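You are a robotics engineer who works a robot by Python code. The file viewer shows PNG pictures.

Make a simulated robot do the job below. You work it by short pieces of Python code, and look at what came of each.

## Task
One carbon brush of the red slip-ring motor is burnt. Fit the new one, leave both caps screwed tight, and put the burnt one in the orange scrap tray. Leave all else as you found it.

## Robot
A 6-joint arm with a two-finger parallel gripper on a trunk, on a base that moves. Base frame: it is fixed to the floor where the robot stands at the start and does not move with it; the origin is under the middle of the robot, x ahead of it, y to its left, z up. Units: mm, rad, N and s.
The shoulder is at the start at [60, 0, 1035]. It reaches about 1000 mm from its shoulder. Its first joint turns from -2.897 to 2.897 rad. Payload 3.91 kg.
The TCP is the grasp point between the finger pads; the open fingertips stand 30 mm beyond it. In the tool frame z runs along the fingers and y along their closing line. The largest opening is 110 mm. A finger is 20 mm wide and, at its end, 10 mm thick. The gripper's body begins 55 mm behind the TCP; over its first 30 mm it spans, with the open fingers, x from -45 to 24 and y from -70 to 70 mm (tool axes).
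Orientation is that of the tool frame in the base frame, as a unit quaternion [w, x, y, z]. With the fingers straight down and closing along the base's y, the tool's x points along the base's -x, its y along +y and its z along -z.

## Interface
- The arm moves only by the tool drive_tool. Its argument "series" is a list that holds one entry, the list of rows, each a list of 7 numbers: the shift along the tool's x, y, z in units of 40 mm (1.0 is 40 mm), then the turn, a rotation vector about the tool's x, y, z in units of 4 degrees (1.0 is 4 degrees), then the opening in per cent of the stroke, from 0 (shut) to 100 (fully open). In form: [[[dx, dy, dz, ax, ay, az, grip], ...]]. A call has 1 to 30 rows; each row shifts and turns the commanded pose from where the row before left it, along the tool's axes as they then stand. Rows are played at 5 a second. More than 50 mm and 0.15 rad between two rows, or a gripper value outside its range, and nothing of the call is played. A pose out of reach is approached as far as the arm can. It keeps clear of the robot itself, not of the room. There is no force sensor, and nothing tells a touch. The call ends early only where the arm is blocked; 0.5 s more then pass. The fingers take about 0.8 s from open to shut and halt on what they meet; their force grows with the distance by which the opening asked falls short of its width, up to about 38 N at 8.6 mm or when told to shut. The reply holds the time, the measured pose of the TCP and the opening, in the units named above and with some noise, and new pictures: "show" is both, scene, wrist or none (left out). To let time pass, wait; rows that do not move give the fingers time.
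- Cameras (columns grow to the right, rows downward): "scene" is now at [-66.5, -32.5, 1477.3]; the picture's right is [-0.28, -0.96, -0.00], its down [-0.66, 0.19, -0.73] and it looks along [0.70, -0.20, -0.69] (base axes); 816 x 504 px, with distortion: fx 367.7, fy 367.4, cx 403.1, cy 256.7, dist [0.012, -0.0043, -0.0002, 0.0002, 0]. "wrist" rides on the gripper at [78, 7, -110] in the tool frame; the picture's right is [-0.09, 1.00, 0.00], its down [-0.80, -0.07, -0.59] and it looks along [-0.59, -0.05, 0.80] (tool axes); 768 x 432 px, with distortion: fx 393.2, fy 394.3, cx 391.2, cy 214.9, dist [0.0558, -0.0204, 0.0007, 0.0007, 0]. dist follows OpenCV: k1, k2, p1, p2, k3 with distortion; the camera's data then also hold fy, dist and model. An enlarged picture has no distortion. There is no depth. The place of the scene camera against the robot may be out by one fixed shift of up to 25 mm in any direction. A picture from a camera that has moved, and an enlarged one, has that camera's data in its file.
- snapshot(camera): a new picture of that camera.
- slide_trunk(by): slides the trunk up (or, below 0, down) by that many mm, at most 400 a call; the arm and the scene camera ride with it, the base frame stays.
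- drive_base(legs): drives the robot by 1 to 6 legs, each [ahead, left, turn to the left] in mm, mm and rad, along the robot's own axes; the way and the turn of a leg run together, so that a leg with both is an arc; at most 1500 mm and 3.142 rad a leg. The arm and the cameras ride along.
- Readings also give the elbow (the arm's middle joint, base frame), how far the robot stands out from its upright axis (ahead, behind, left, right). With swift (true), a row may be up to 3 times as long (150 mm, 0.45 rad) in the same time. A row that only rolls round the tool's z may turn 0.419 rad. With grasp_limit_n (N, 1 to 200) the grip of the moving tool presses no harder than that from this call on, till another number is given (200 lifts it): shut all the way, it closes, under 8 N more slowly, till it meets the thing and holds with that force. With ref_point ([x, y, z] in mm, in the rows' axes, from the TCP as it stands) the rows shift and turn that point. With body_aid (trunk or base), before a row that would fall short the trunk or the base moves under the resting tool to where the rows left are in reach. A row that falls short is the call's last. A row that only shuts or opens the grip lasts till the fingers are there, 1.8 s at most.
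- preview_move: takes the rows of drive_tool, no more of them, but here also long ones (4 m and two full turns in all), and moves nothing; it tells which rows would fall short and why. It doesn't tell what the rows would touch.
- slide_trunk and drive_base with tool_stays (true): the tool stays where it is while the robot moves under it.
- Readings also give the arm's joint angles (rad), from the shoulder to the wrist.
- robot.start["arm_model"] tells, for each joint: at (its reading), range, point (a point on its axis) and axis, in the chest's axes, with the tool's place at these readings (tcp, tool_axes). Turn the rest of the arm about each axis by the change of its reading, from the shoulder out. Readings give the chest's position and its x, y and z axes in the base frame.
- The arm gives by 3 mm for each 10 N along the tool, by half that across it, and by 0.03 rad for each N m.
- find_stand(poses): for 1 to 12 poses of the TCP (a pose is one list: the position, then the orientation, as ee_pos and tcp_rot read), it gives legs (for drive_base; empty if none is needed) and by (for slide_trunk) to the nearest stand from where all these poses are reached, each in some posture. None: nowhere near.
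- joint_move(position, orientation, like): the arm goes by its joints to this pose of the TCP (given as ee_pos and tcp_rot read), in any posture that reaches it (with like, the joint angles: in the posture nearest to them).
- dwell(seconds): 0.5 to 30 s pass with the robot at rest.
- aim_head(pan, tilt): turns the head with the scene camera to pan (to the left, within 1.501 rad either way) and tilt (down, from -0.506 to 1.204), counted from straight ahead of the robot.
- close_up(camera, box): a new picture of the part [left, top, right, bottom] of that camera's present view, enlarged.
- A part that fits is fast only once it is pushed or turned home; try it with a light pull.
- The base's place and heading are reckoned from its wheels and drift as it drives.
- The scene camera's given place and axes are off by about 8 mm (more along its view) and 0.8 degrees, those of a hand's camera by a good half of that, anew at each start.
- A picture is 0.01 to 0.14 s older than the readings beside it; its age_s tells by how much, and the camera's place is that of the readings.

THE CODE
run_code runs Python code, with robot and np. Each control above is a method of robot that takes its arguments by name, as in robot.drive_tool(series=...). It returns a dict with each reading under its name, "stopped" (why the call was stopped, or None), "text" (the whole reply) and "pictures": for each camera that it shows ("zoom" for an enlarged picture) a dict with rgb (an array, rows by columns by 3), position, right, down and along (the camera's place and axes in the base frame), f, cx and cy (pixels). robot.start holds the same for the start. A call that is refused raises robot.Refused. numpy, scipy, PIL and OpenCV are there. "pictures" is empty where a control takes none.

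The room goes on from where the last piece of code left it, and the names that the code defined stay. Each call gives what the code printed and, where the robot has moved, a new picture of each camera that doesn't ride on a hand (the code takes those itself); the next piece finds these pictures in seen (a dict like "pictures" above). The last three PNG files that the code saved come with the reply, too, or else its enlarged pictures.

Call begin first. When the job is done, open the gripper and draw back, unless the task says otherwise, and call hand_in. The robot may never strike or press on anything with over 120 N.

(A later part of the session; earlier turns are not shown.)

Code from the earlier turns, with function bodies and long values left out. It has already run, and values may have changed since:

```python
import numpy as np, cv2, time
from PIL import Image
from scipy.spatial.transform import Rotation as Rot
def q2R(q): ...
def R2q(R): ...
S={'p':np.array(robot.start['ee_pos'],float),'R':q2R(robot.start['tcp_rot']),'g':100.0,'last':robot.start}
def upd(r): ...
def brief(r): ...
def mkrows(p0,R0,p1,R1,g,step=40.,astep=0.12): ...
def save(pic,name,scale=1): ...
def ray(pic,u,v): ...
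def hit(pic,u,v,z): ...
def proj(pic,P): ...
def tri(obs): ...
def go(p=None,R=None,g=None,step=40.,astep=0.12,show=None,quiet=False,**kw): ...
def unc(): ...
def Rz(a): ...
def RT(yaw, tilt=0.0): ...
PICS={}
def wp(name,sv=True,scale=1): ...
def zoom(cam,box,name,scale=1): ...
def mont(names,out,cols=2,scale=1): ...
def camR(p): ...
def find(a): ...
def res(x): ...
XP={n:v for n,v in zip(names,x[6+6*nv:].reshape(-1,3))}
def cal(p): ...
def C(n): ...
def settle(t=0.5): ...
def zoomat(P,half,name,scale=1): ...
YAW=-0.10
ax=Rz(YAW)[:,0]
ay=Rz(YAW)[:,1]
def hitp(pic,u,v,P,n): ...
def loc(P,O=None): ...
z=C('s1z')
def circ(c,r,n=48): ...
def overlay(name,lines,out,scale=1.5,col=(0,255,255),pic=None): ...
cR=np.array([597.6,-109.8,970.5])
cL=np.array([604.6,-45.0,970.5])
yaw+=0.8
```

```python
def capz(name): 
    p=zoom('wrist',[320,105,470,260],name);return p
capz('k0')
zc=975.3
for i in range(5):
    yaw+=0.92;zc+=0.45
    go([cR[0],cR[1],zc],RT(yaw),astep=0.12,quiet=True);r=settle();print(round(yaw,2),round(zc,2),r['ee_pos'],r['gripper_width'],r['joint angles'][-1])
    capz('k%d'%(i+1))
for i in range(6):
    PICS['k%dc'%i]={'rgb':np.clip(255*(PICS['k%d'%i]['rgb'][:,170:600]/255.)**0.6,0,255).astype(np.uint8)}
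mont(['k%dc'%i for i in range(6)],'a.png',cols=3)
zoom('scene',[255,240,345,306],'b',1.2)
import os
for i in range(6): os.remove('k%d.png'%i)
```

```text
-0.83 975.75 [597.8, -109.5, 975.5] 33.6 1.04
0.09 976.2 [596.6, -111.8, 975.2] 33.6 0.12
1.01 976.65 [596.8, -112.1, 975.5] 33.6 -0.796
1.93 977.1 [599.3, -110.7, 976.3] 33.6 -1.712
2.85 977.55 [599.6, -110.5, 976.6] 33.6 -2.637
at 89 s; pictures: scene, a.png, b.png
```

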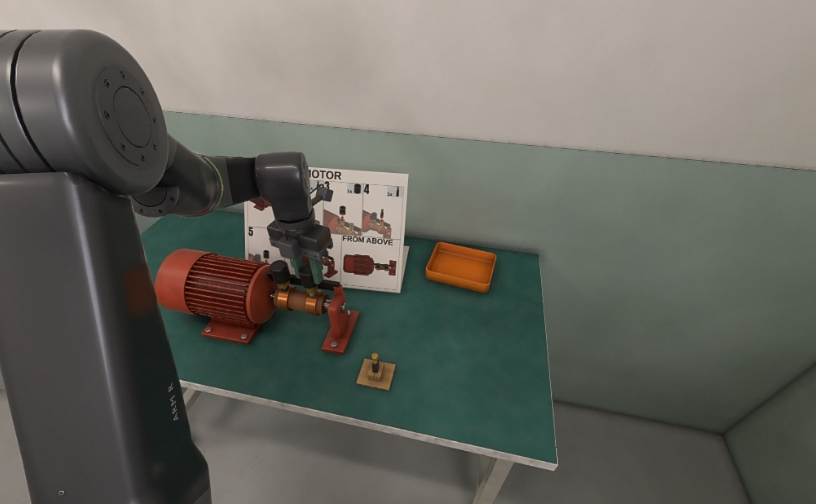

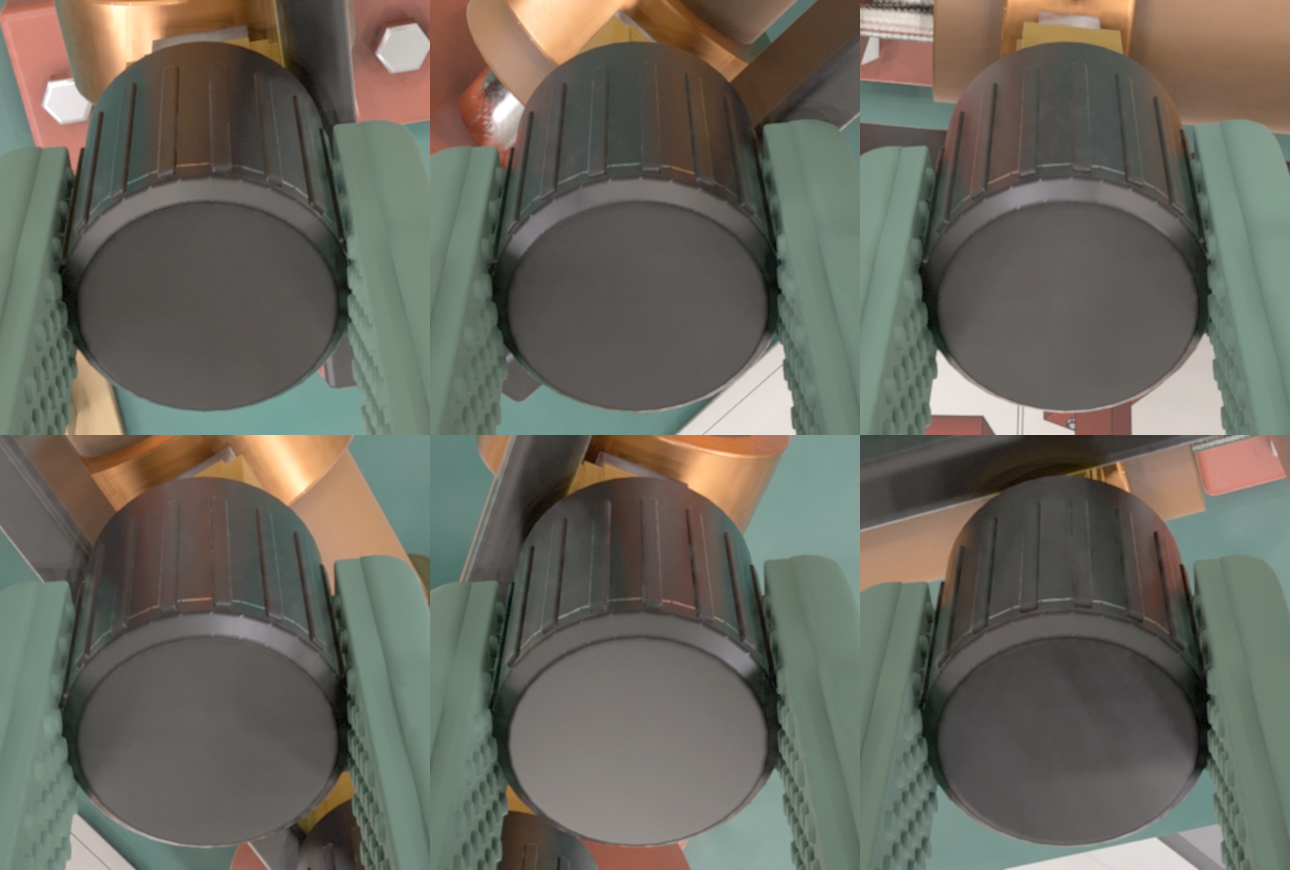

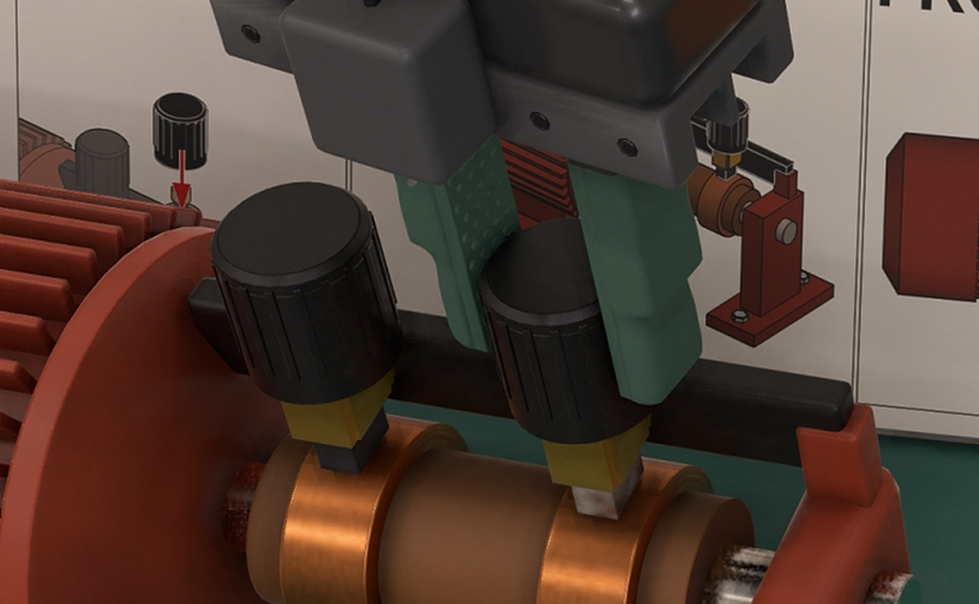

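```python
go([cR[0],cR[1],zc+3]);r=settle();brief(r)
zoom('scene',[255,240,345,306],'b',1.2)
```

```text
t 89.2 pos [599.6, -110.5, 976.6] rot [0.003, 0.989, -0.145, -0.002] w 33.6 stop None j [0.997, 0.724, 0.0, 1.319, -0.005, 1.103, -2.637]
   err [ 2.   -0.7  -3.95] [-0.307  0.277  0.025]
t 89.7 pos [599.6, -110.5, 976.6] rot [0.003, 0.989, -0.145, -0.003] w 33.6 stop None j [0.997, 0.724, 0.0, 1.319, -0.005, 1.103, -2.637]
at 90 s; pictures: scene, b.png
```

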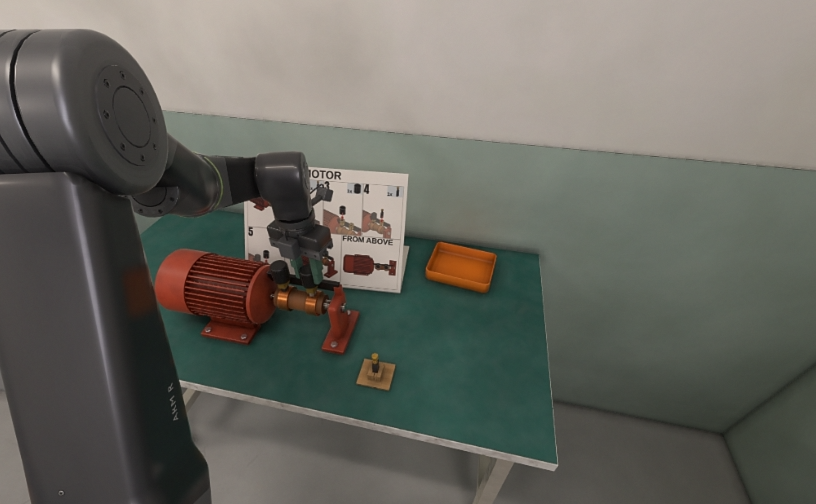

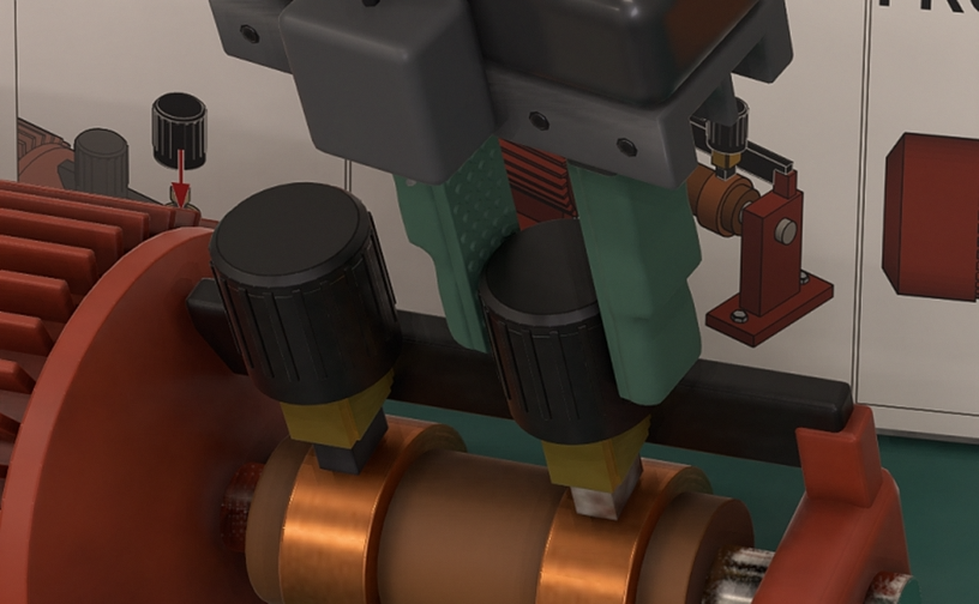

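```python
go([cR[0],cR[1],976.6],quiet=True)
go(g=44,quiet=True);settle()
cR=np.array([597.9,-110.2,970.5])
def spin(y0,y1,z0,z1,c,astep=0.14,g=None,quiet=True,**kw):
    n=int(np.ceil(abs(y1-y0)/1.5))
    for i in range(1,n+1):
        r=go([c[0],c[1],z0+(z1-z0)*i/n],RT(y0+(y1-y0)*i/n),g=g,astep=astep,quiet=quiet,**kw)
        if 'cp' not in S: return r
    return r
spin(yaw,-2.55,976.6,976.6,cR);yaw=-2.55;brief(settle())
go(g=0,quiet=True);brief(settle())
zc=S['p'][2]+0.8;tot=5.4
for i in range(6):
    yaw+=0.9;zc+=0.32;tot+=0.9
    go([cR[0],cR[1],zc],RT(yaw),astep=0.12,quiet=True);r=settle();print(round(tot,2),round(yaw,2),round(zc,2),r['ee_pos'],r['gripper_width'],r['joint angles'][-1])
go([cR[0],cR[1],zc+3]);r=settle();brief(r)
zoom('scene',[255,240,345,306],'b',1.2)
```

```text
t 101.7 pos [598.8, -110.4, 977.1] rot [-0.001, 0.957, 0.291, 0.0] w 48.6 stop None j [0.998, 0.723, 0.0, 1.321, 0.0, 1.098, 2.761]
t 103.2 pos [598.8, -110.3, 977.5] rot [-0.001, 0.957, 0.291, -0.002] w 33.9 stop None j [0.998, 0.723, 0.0, 1.319, 0.0, 1.101, 2.761]
6.3 -1.65 978.62 [597.9, -108.5, 977.3] 33.9 1.859
7.2 -0.75 978.94 [597.5, -108.7, 977.6] 33.9 0.956
8.1 0.15 979.26 [596.9, -110.2, 977.9] 33.9 0.063
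9.0 1.05 979.58 [597.1, -110.5, 978.3] 33.9 -0.838
9.9 1.95 979.9 [598.6, -108.9, 978.8] 33.9 -1.738
10.8 2.85 980.22 [598.7, -108.6, 979.1] 33.9 -2.639
t 118.2 pos [598.7, -108.6, 979.1] rot [0.001, 0.99, -0.144, 0.001] w 33.9 stop None j [0.998, 0.716, 0.0, 1.323, -0.005, 1.098, -2.641]
   err [ 0.8   1.6  -4.12] [-0.13  -0.097  0.155]
t 118.7 pos [598.7, -108.6, 979.1] rot [0.001, 0.99, -0.144, 0.001] w 33.9 stop None j [0.998, 0.716, 0.0, 1.323, -0.005, 1.098, -2.641]
at 119 s; pictures: scene, b.png
```

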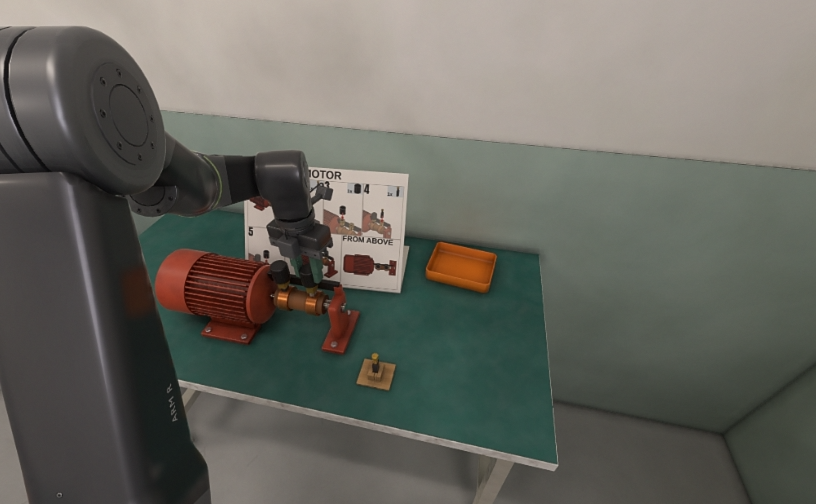

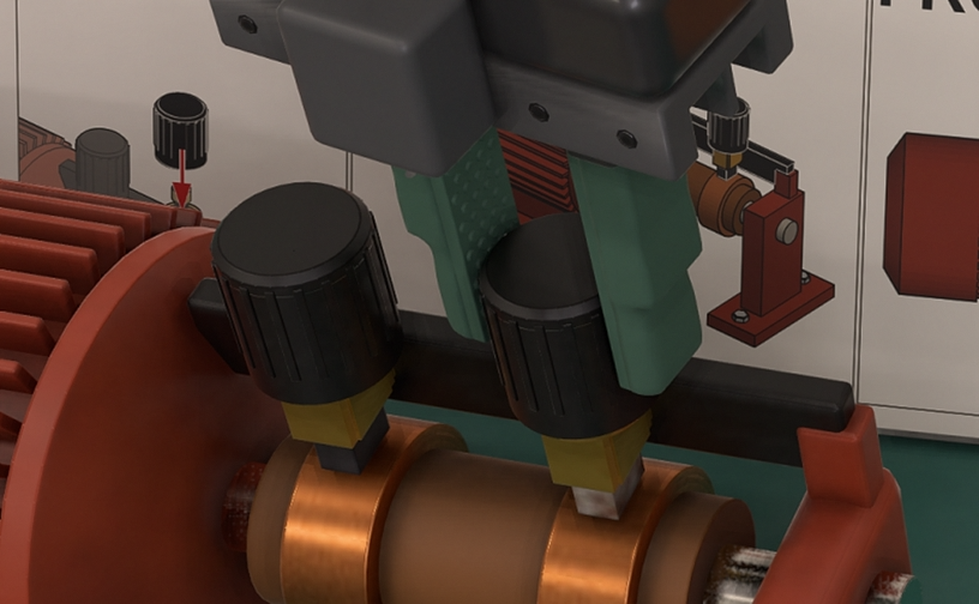

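```python
cR=np.array([597.9,-109.9,970.5])
go([cR[0],cR[1],979.1],quiet=True)
go(g=44,quiet=True);settle()
spin(yaw,-2.55,979.1,978.6,cR);yaw=-2.55;brief(settle())
go(g=0,quiet=True);brief(settle())
zc=S['p'][2]+2.0;z_prev=S['p'][2]
for i in range(9):
    yaw+=0.6;zc+=0.2;tot+=0.6
    go([cR[0],cR[1],zc],RT(yaw),astep=0.12,quiet=True);r=settle();print(round(tot,2),round(yaw,2),round(zc,2),r['ee_pos'],r['gripper_width'],r['joint angles'][-1])
    if S['p'][2]-z_prev>1.2: print('jump');break
    z_prev=S['p'][2]
go([cR[0],cR[1],zc+2]);r=settle();brief(r)
zoom('scene',[255,240,345,306],'b',1.2)
```

```text
t 130.5 pos [599.3, -109.1, 979.0] rot [-0.001, 0.955, 0.296, -0.001] w 47.9 stop None j [0.998, 0.721, 0.0, 1.316, 0.0, 1.105, 2.751]
t 131.9 pos [599.6, -109.4, 979.2] rot [0.0, 0.955, 0.296, -0.001] w 33.6 stop None j [0.998, 0.723, 0.0, 1.314, 0.0, 1.108, 2.751]
11.4 -1.95 981.4 [598.0, -109.1, 979.2] 33.6 2.154
12.0 -1.35 981.6 [597.3, -108.2, 978.8] 33.6 1.55
12.6 -0.75 981.8 [596.8, -108.6, 979.0] 33.6 0.953
13.2 -0.15 982.0 [597.9, -110.1, 979.9] 33.7 0.349
13.8 0.45 982.2 [597.6, -110.0, 980.4] 33.7 -0.246
14.4 1.05 982.4 [598.0, -110.5, 980.7] 33.7 -0.845
15.0 1.65 982.6 [599.0, -111.8, 980.4] 33.7 -1.447
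15.6 2.25 982.8 [599.5, -111.5, 980.6] 33.7 -2.047
16.2 2.85 983.0 [599.9, -109.7, 981.0] 33.7 -2.644
t 150.3 pos [599.9, -109.7, 981.0] rot [0.001, 0.99, -0.141, 0.003] w 33.7 stop None j [0.997, 0.716, 0.0, 1.319, -0.005, 1.101, -2.644]
   err [ 2.   0.2 -4. ] [-0.163 -0.323  0.495]
t 150.8 pos [599.9, -109.7, 981.1] rot [0.002, 0.99, -0.141, 0.003] w 33.7 stop None j [0.997, 0.716, 0.0, 1.321, -0.007, 1.101, -2.644]
at 151 s; pictures: scene, b.png
```

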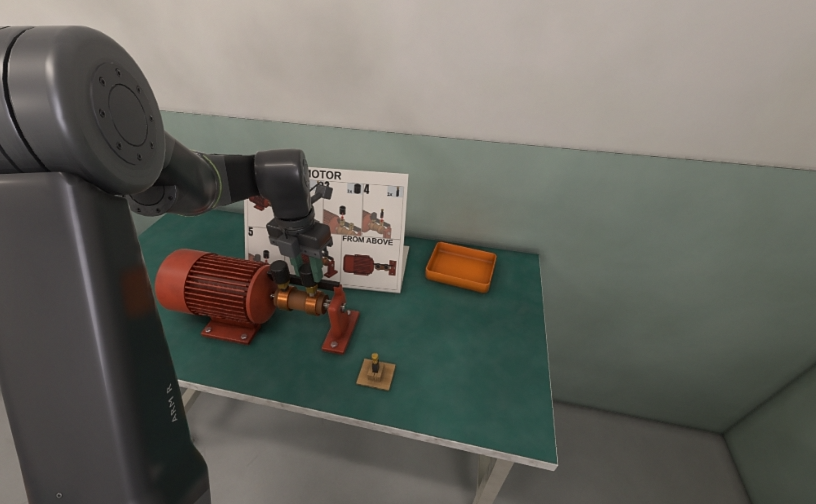

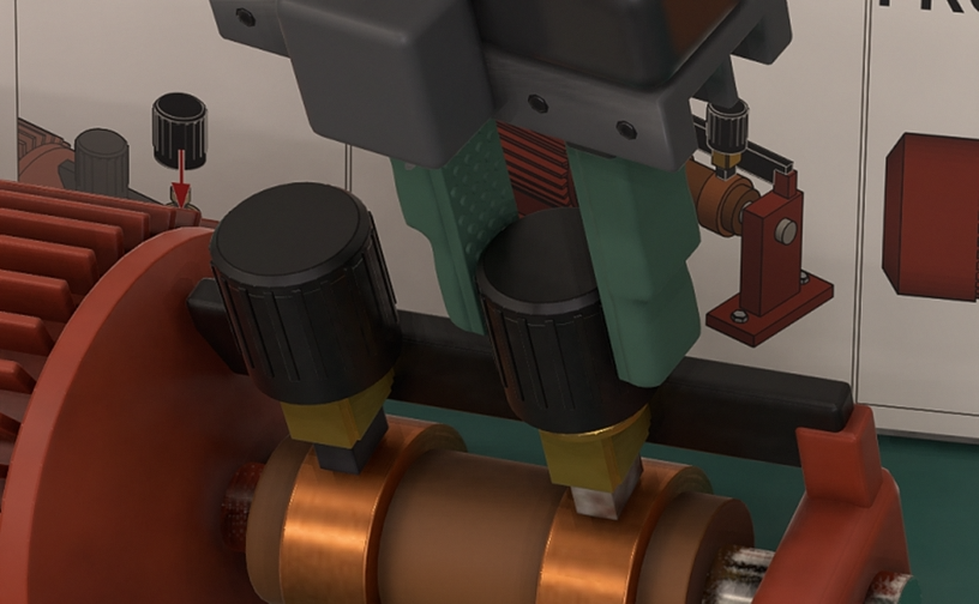

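```python
def unscrew_stroke():
    global yaw,zc,tot
    z0=S['p'][2]
    go([cR[0],cR[1],z0],quiet=True)
    go(g=44,quiet=True);settle()
    spin(yaw,-2.55,z0,z0-0.4,cR);yaw=-2.55;brief(settle())
    go(g=0,quiet=True);brief(settle())
    zc=S['p'][2]+2.5;z_prev=S['p'][2]
    for i in range(9):
        yaw+=0.6;zc+=0.2;tot+=0.6
        go([cR[0],cR[1],zc],RT(yaw),astep=0.12,quiet=True);r=settle();print(round(tot,2),round(yaw,2),round(zc,2),r['ee_pos'],r['gripper_width'],r['joint angles'][-1])
        if S['p'][2]-z_prev>1.5: print('jump');break
        z_prev=S['p'][2]
    go([cR[0],cR[1],zc+2]);r=settle();brief(r)
    zoom('scene',[255,240,345,306],'b',1.2)
unscrew_stroke()
```

```text
t 162.7 pos [599.1, -107.8, 980.0] rot [0.0, 0.955, 0.298, 0.0] w 48.8 stop None j [0.998, 0.721, 0.0, 1.314, 0.0, 1.108, 2.745]
t 164.2 pos [599.2, -108.1, 980.3] rot [0.0, 0.954, 0.298, 0.001] w 33.5 stop None j [0.998, 0.719, 0.0, 1.314, 0.002, 1.107, 2.744]
16.8 -1.95 983.0 [598.7, -107.5, 980.5] 33.5 2.147
17.4 -1.35 983.2 [598.0, -109.5, 980.9] 33.5 1.545
18.0 -0.75 983.4 [597.0, -109.2, 980.3] 33.5 0.944
18.6 -0.15 983.6 [597.8, -109.5, 981.7] 33.5 0.349
19.2 0.45 983.8 [597.7, -110.7, 982.3] 33.5 -0.258
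19.8 1.05 984.0 [598.3, -111.2, 982.2] 33.1 -0.852
20.4 1.65 984.2 [598.4, -110.4, 982.8] 33.1 -1.456
21.0 2.25 984.4 [598.7, -109.9, 982.8] 33.1 -2.051
21.6 2.85 984.6 [599.4, -110.1, 982.2] 33.1 -2.655
t 182.6 pos [599.2, -111.3, 983.0] rot [0.0, 0.99, -0.14, -0.002] w 33.1 stop None j [1.0, 0.716, 0.0, 1.309, 0.0, 1.121, -2.655]
   err [ 1.3 -1.4 -3.6] [0.033 0.227 0.609]
t 183.1 pos [599.2, -111.3, 983.0] rot [0.0, 0.99, -0.14, -0.002] w 33.1 stop None j [1.0, 0.716, 0.0, 1.309, 0.0, 1.121, -2.655]
at 183 s; pictures: scene, b.png
```

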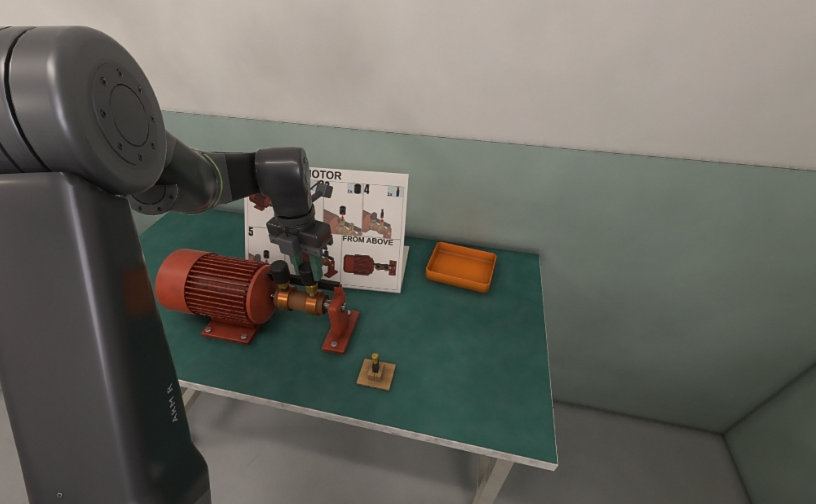

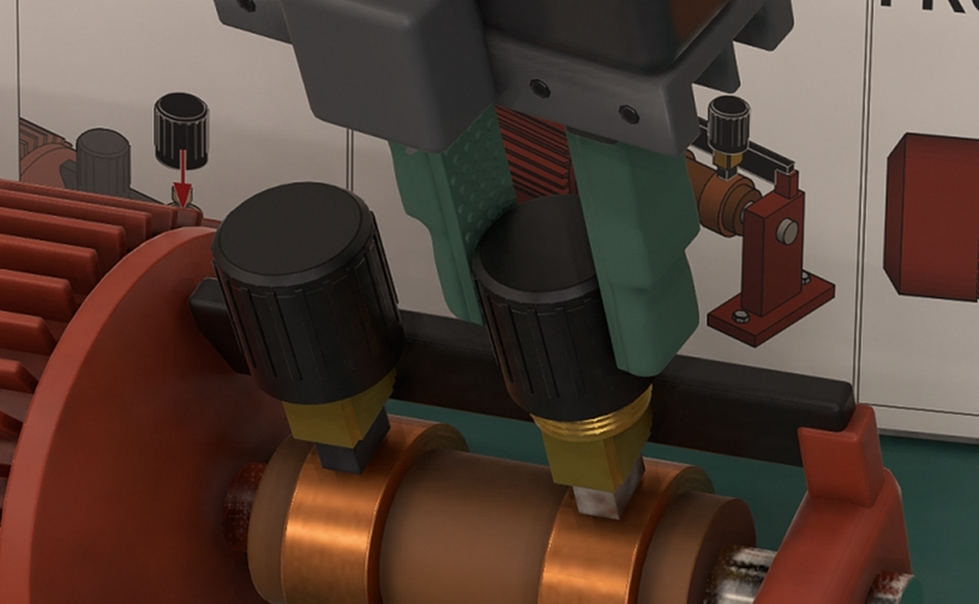

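```python
go([cR[0],cR[1],zc+4]);r=settle();brief(r)
zoom('scene',[255,240,345,306],'b',1.2)
capz('a')
```

```text
t 183.6 pos [599.9, -108.5, 987.1] rot [0.0, 0.99, -0.14, -0.002] w 33.1 stop None j [0.998, 0.712, 0.0, 1.307, 0.0, 1.126, -2.653]
   err [ 2.   1.4 -1.5] [0.033 0.227 0.609]
t 184.1 pos [600.0, -108.5, 986.9] rot [0.0, 0.99, -0.14, -0.002] w 33.1 stop None j [0.998, 0.712, 0.0, 1.306, 0.0, 1.126, -2.653]
at 184 s; pictures: scene, b.png, a.png
```

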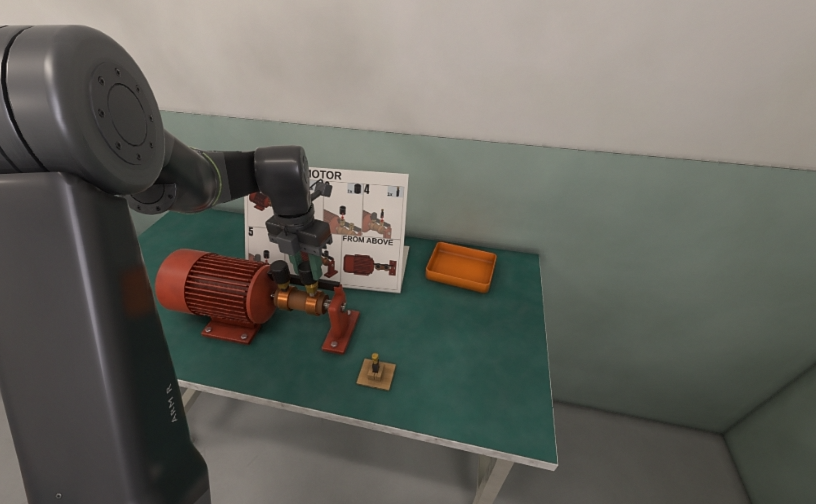

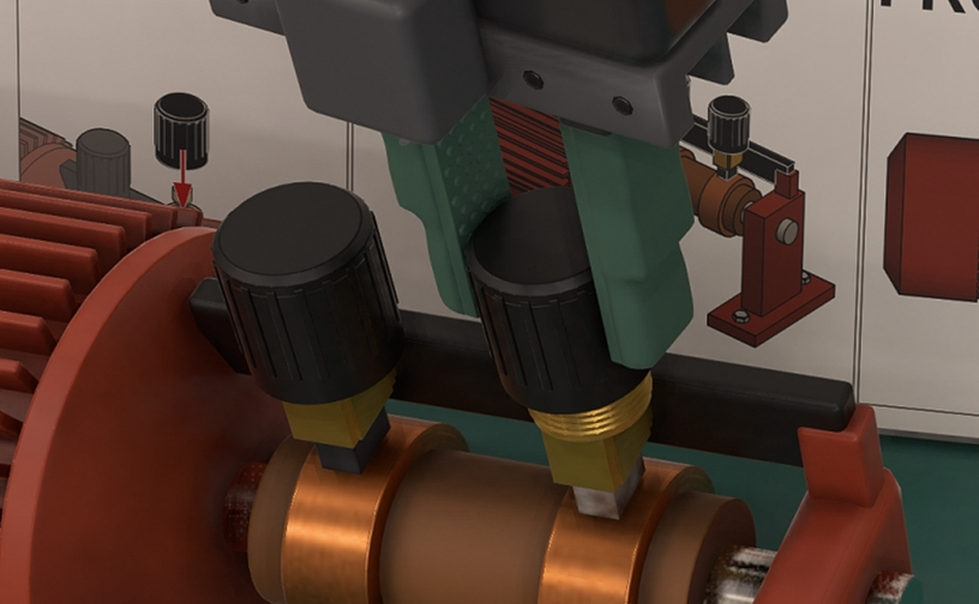

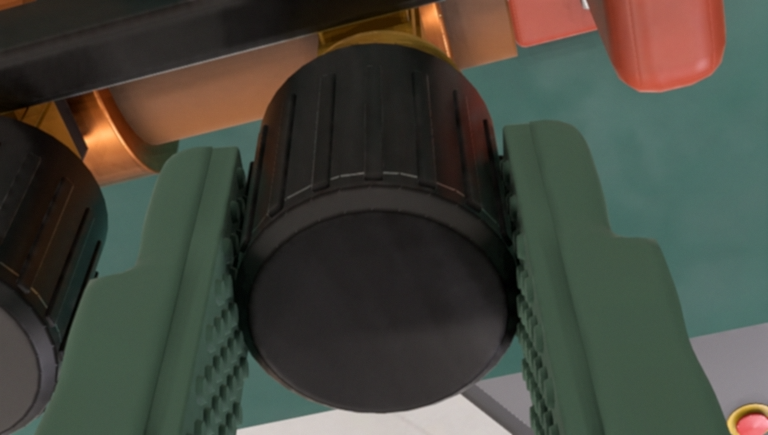

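```python
go([cR[0],cR[1],1000],step=4)
go([cR[0],cR[1],1045],step=10);r=settle();brief(r)
zoom('scene',[255,230,345,306],'b',1.2)
capz('a')
```

```text
t 185.3 pos [598.6, -108.1, 997.1] rot [0.0, 0.99, -0.14, -0.002] w 33.1 stop None j [0.998, 0.696, 0.0, 1.297, 0.0, 1.15, -2.653]
   err [ 0.7  1.8 -2.9] [0.033 0.227 0.609]
t 186.7 pos [598.6, -110.3, 1042.3] rot [0.0, 0.99, -0.14, -0.002] w 33.1 stop None j [0.998, 0.648, 0.0, 1.241, 0.0, 1.257, -2.655]
   err [ 0.7 -0.4 -2.7] [0.033 0.227 0.609]
t 187.2 pos [598.6, -110.3, 1041.9] rot [0.0, 0.99, -0.14, -0.002] w 33.1 stop None j [0.998, 0.648, 0.0, 1.241, 0.0, 1.257, -2.655]
at 187 s; pictures: scene, b.png, a.png
```

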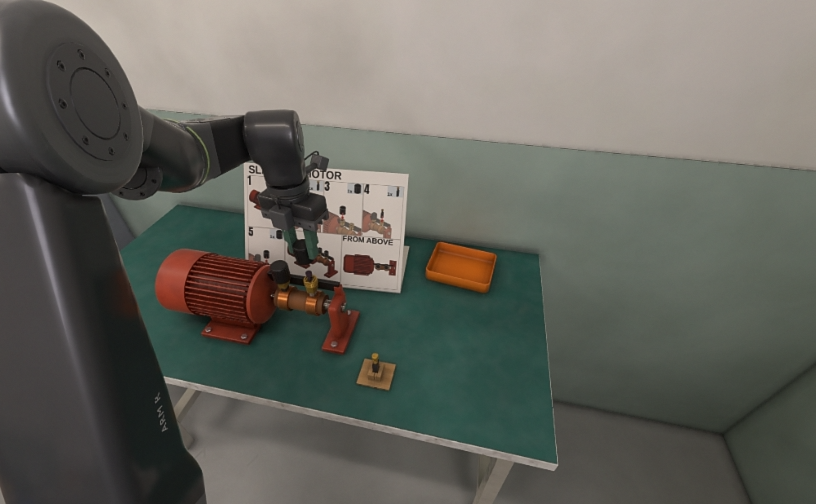

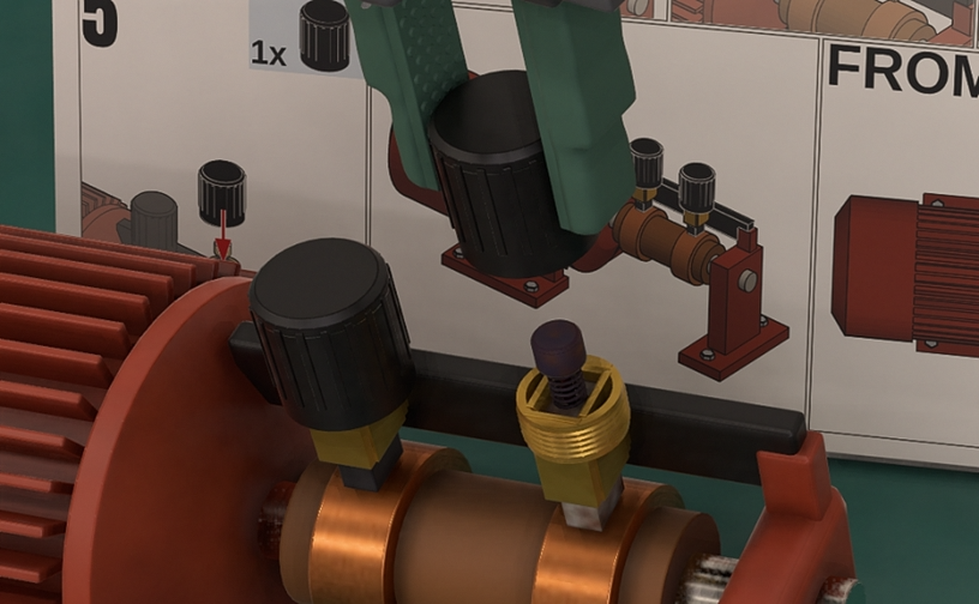

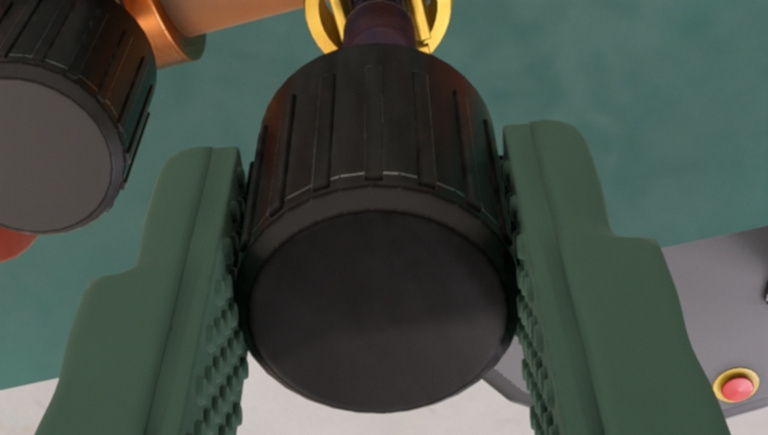

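```python
def fine(p,R,n=2,tol=0.5,quiet=False):
    # closed-loop: re-base the bookkeeping on the measured pose (free air only)
    p=np.array(p,float)
    for i in range(n):
        settle()
        e=S['p']-p;a=np.degrees(Rot.from_matrix(S['R']@R.T).as_rotvec())
        if np.abs(e).max()<tol and np.abs(a).max()<0.3: break
        unc();go(p,R,quiet=True)
    else: settle()
    if not quiet: print('fine',S['p'],'err',S['p']-p,np.degrees(Rot.from_matrix(S['R']@R.T).as_rotvec()),'w',S['last']['gripper_width'])
unc()
go([590,-250,1045],RT(1.4),quiet=True,astep=0.14)
go([580,-370,1000],RT(YAW),quiet=True,astep=0.14)
go([580,-370,840],quiet=True,step=25)
fine([580,-370,840],RT(YAW))
wp('a')
sp=robot.snapshot(camera='scene')['pictures']['scene'];u,v=proj(sp,[580,-370,810])[0]
zoom('scene',[u-60,v-40,u+60,v+40],'b')
```

```text
fine [ 581.  -369.7  842. ] err [1.  0.3 2. ] [ 0.229 -0.011 -0.23 ] w 33.1
at 198 s; pictures: scene, a.png, b.png
```

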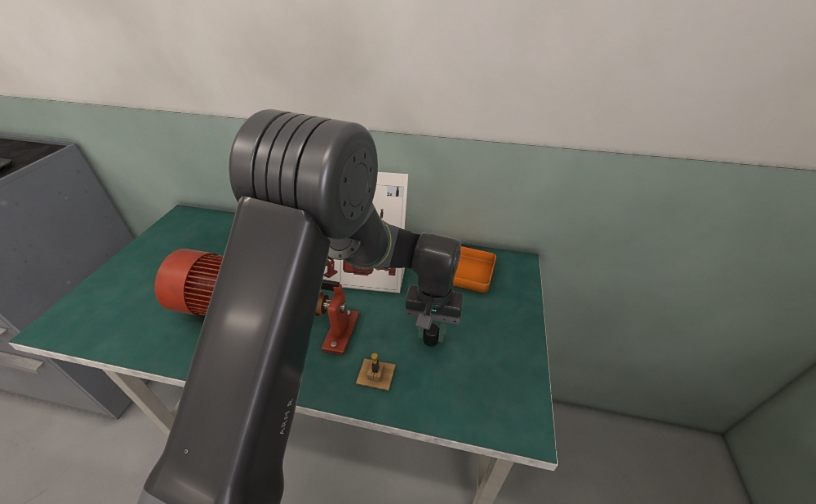

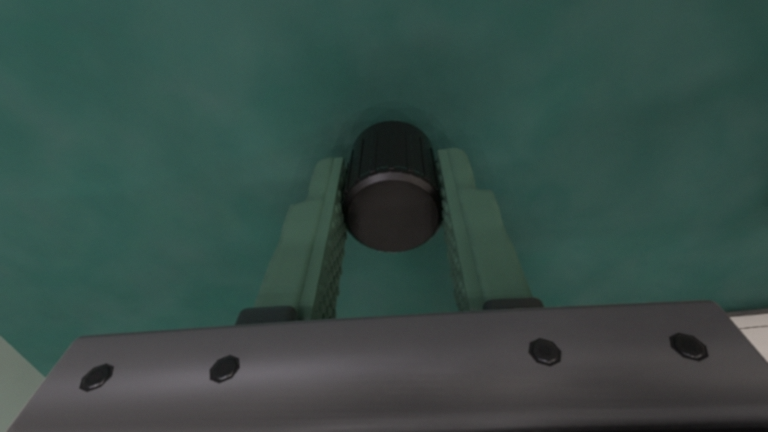

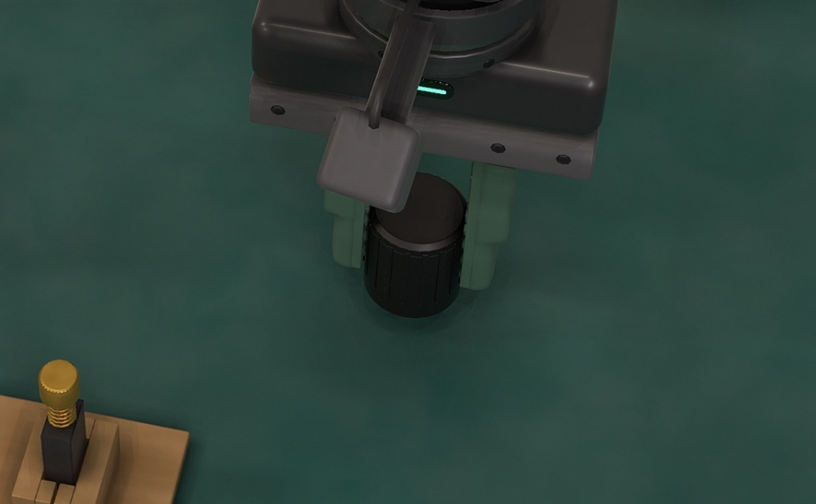

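```python
go([580,-370,830],step=5,quiet=True);settle();print(830,S['p'])
off=S['p'][2]-830
for zc in np.arange(828,813,-1.5):
    go([580,-370,zc],quiet=True);settle();print(zc,S['p'],S['p'][2]-zc)
    if S['p'][2]-zc>off+2.2: break
zoom('scene',[u-60,v-30,u+60,v+50],'b')
```

```text
830 [ 580.8 -369.8  830.9]
828.0 [ 579.6 -369.5  829. ] 1.0
826.5 [ 581.3 -369.6  827.3] 0.7999999999999545
825.0 [ 580.9 -370.1  826.8] 1.7999999999999545
823.5 [ 580.5 -370.5  824.5] 1.0
822.0 [ 580.4 -370.4  824.4] 2.3999999999999773
820.5 [ 580.3 -370.4  824.4] 3.8999999999999773
at 204 s; pictures: scene, b.png
```

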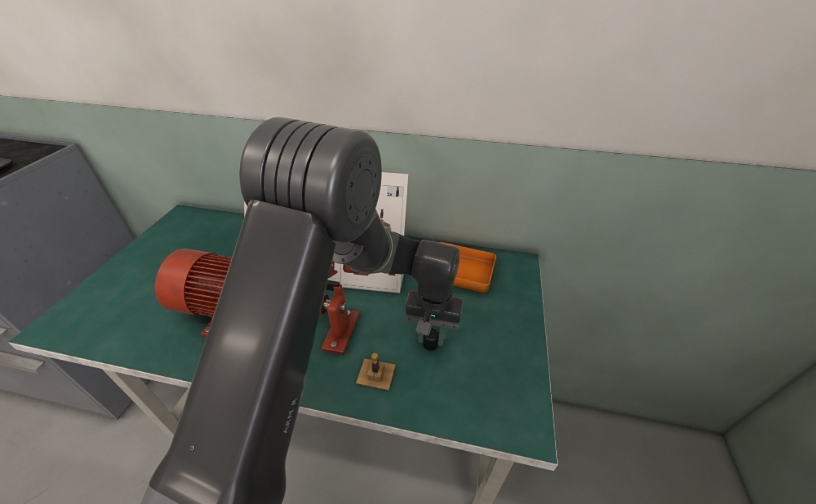

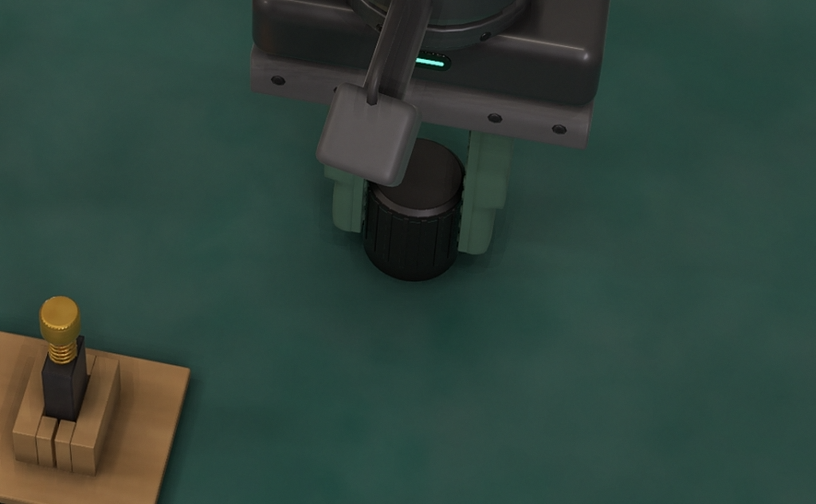

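```python
go([580,-370,823],quiet=True);settle();capT=S['p'].copy();print(capT)
go(g=50,quiet=True);settle()
go([580,-370,900],step=20,quiet=True);settle();wp('capdown',sv=False)
go([580,-370,1020],quiet=True);unc()
go([cR[0],cR[1],1020],RT(YAW),quiet=True);settle();print(S['p'])
zoomat([cR[0],cR[1],945],70,'h0',1.3)
go([cR[0],cR[1],1020],RT(YAW+1.57),quiet=True,astep=0.14);settle();print(S['p'])
zoomat([cR[0],cR[1],945],70,'h1',1.3)
save(PICS['capdown'],'c.png')
```

```text
[ 580.4 -370.3  824.4]
[ 598.1 -108.4 1017. ]
[ 597.9 -109.8 1018.6]
at 215 s; pictures: scene, h0.png, h1.png, c.png
```

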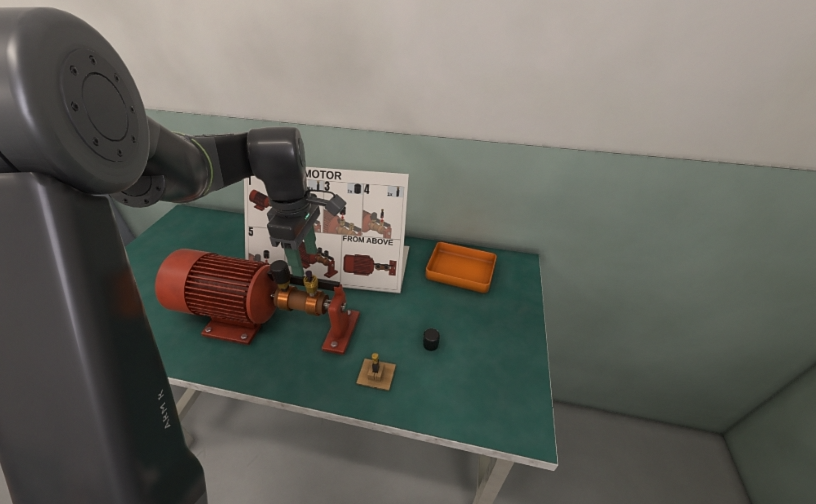

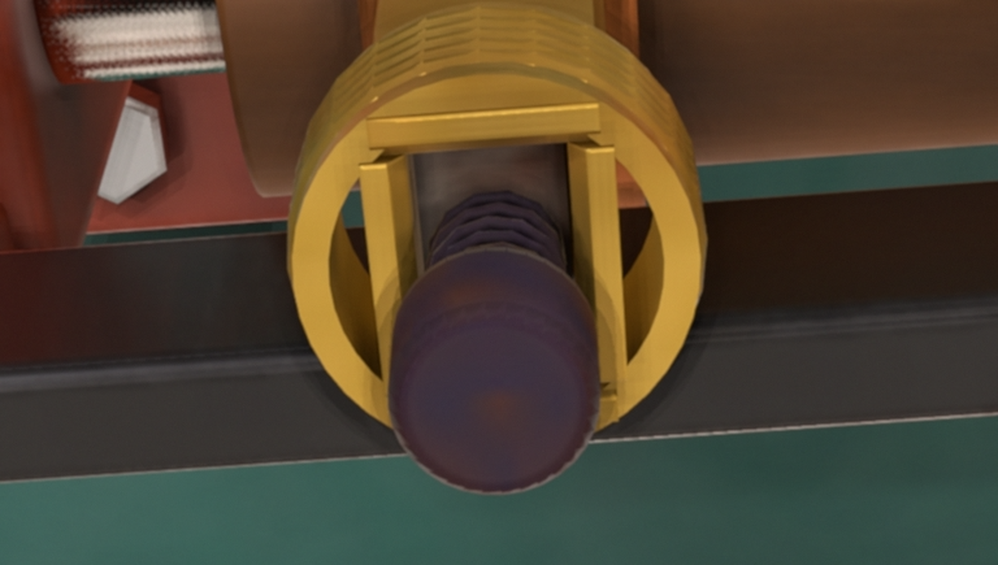

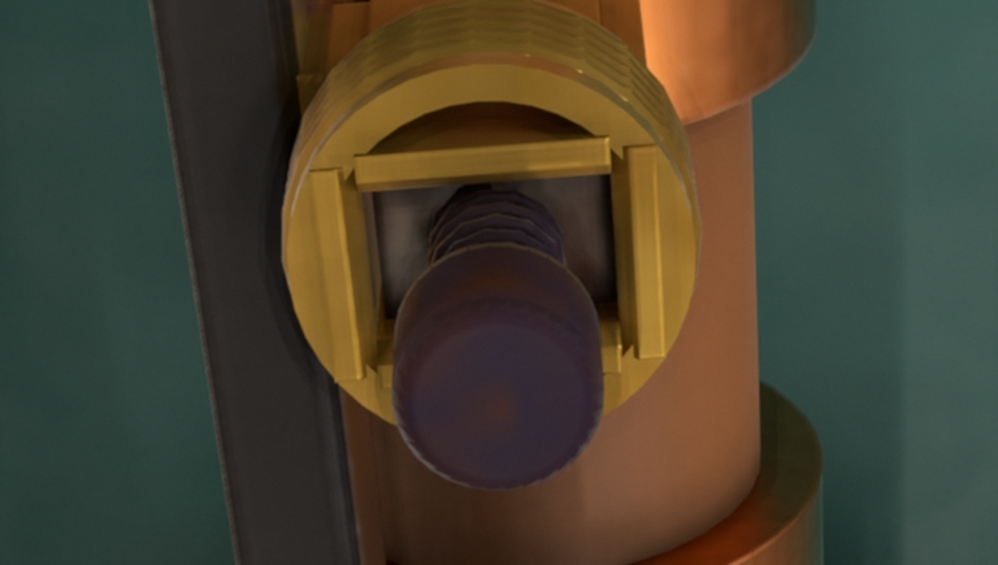

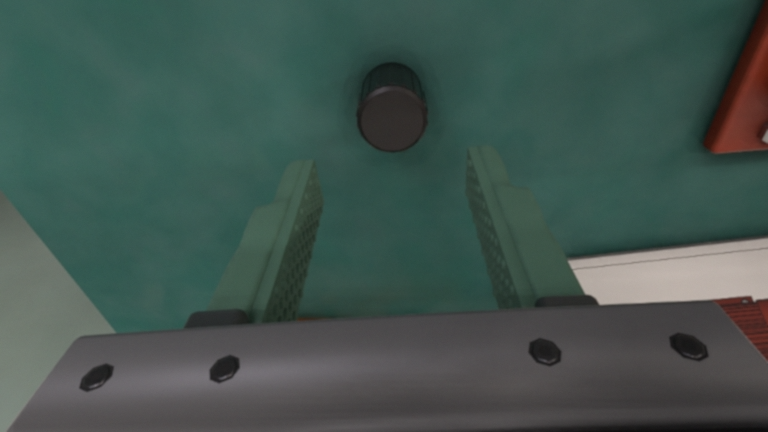

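```python
a,b=C('h0'),C('h1');s=1.3
hd,e=tri([(a,493/s,405/s),(b,498/s,402/s)]);print('head',hd,e)
# slot wall corners (outer top corners of the near/front wall, seen in both)
P1,e1=tri([(a,369/s,120/s),(b,665/s,146/s)]);print('front wall, -y end',P1,e1)
P2,e2=tri([(a,598/s,103/s),(b,665/s,357/s)]);print('front wall, +y end',P2,e2)
P3,e3=tri([(a,360/s,165/s),(b,610/s,138/s)]);print('right wall front end',P3,e3)
zt=P1[2]
for n,pic,pts in (('h0',a,[(290,262),(703,240),(495,72),(369,120),(598,103),(360,165),(615,147),(386,164),(585,149),(627,390),(395,400),(598,395)]),('h1',b,[(287,255),(697,240),(490,62),(355,156),(610,138),(311,171),(337,378),(658,146),(665,357),(340,169),(625,147)])):
    for u,v in pts: print(n,(u,v),loc(hit(pic,u/s,v/s,zt)))
print('head dia',np.linalg.norm(hit(a,390/s,400/s,hd[2]-1)-hit(a,598/s,392/s,hd[2]-1)))
```

```text
head [ 597.944 -110.216  962.714] [0.07, 0.07]
front wall, -y end [ 585.91  -116.49   943.171] [0.26, 0.26]
front wall, +y end [ 587.897 -101.635  942.681] [0.03, 0.03]
right wall front end [ 589.173 -117.644  942.68 ] [0.02, 0.02]
h0 (290, 262) [ -1.757 -13.933 943.171]
h0 (703, 240) [ -1.105  13.544 943.171]
h0 (495, 72) [-13.555   0.782 943.171]
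h0 (369, 120) [-11.052  -7.592 943.171]
h0 (598, 103) [-10.992   7.206 943.171]
h0 (360, 165) [ -8.086  -8.517 943.171]
h0 (615, 147) [ -7.969   8.119 943.171]
h0 (386, 164) [ -8.018  -6.82  943.171]
h0 (585, 149) [ -7.99    6.169 943.171]
h0 (627, 390) [  9.393   7.898 943.171]
h0 (395, 400) [  8.87   -8.04  943.171]
h0 (598, 395) [  9.61    5.892 943.171]
h1 (287, 255) [ 14.079  -2.531 943.171]
h1 (697, 240) [-13.277  -1.277 943.171]
h1 (490, 62) [ -0.568 -14.466 943.171]
h1 (355, 156) [  8.763  -8.98  943.171]
h1 (610, 138) [ -7.924  -8.787 943.171]
h1 (311, 171) [ 11.757  -8.208 943.171]
h1 (337, 378) [ 11.808   6.677 943.171]
h1 (658, 146) [-11.012  -7.983 943.171]
h1 (665, 357) [-10.742   7.013 943.171]
h1 (340, 169) [  9.845  -8.183 943.171]
h1 (625, 147) [ -8.863  -8.097 943.171]
head dia 12.78839307460567
at 215 s; pictures: none, as the robot has not moved
```

```python
H=np.array([598.1,-110.3,942.8])
go([H[0],H[1],1015],RT(YAW),g=28,quiet=True,astep=0.14)
fine([H[0],H[1],1005],RT(YAW),n=1)
go([H[0],H[1],977.5],step=8,quiet=True);settle();print(S['p'])
capz('a')
go(g=0,grasp_limit_n=15,quiet=True);brief(settle())
capz('b')
```

```text
fine [ 598.2 -110.8 1003.8] err [ 0.1 -0.5 -1.2] [ 0.006  0.114 -0.115] w 30.3
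[ 599.7 -111.8  978.3]
t 224.4 pos [598.7, -110.6, 977.2] rot [-0.001, 0.051, 0.999, 0.0] w 11.9 stop None j [1.0, 0.721, 0.0, 1.319, -0.003, 1.1, 0.312]
at 224 s; pictures: scene, a.png, b.png
```

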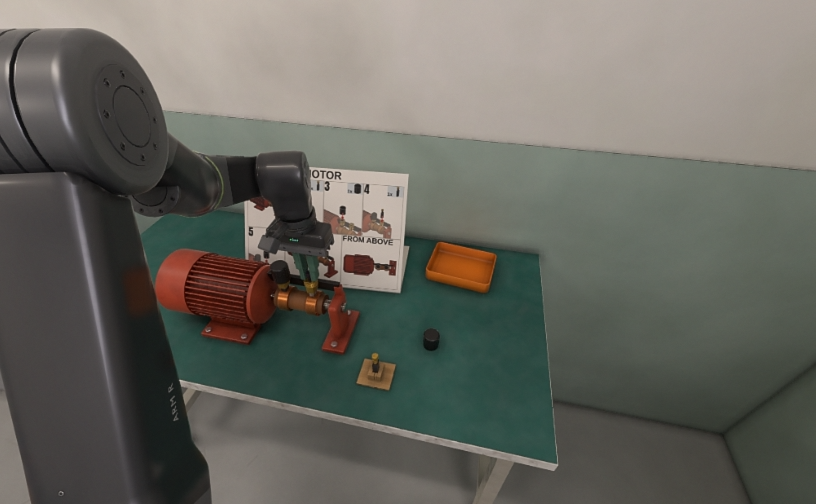

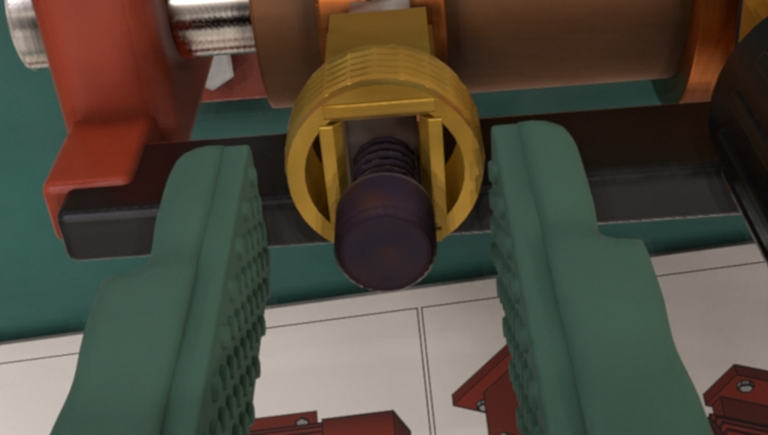

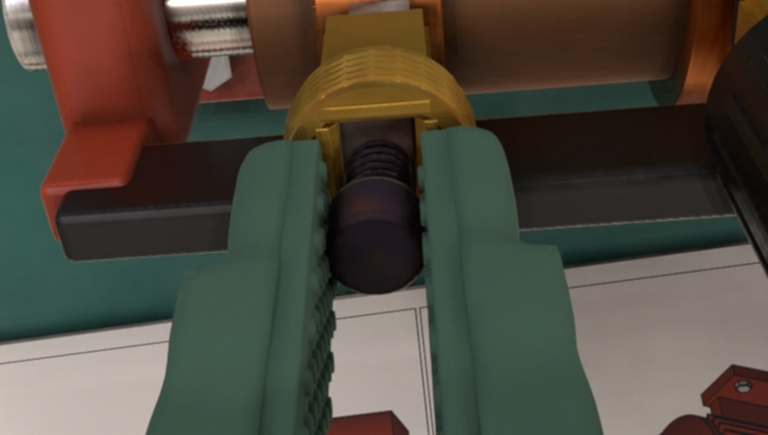

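```python
ns=[]
for zc in (990,1005,1016,1024,1040):
    go([H[0],H[1],zc],step=4,quiet=True);r=settle();print(zc,S['p'],r['gripper_width'])
    n='o%d'%zc;p=robot.close_up(camera='wrist',box=[330,70,460,230])['pictures']['zoom'];p['tp']=S['p'].copy();p['tR']=S['R'].copy();PICS[n]=p
    PICS[n+'c']={'rgb':p['rgb'][:,200:570]};ns.append(n+'c')
mont(ns,'a.png',cols=3)
zoom('scene',[255,230,345,306],'b',1.2)
```

```text
990 [ 598.8 -110.4  990.3] 11.9
1005 [ 598.5 -111.  1005.6] 11.9
1016 [ 599.6 -111.2 1016. ] 11.9
1024 [ 597.6 -110.8 1024.8] 11.9
1040 [ 598.8 -111.3 1041.7] 11.9
at 232 s; pictures: scene, a.png, b.png
```

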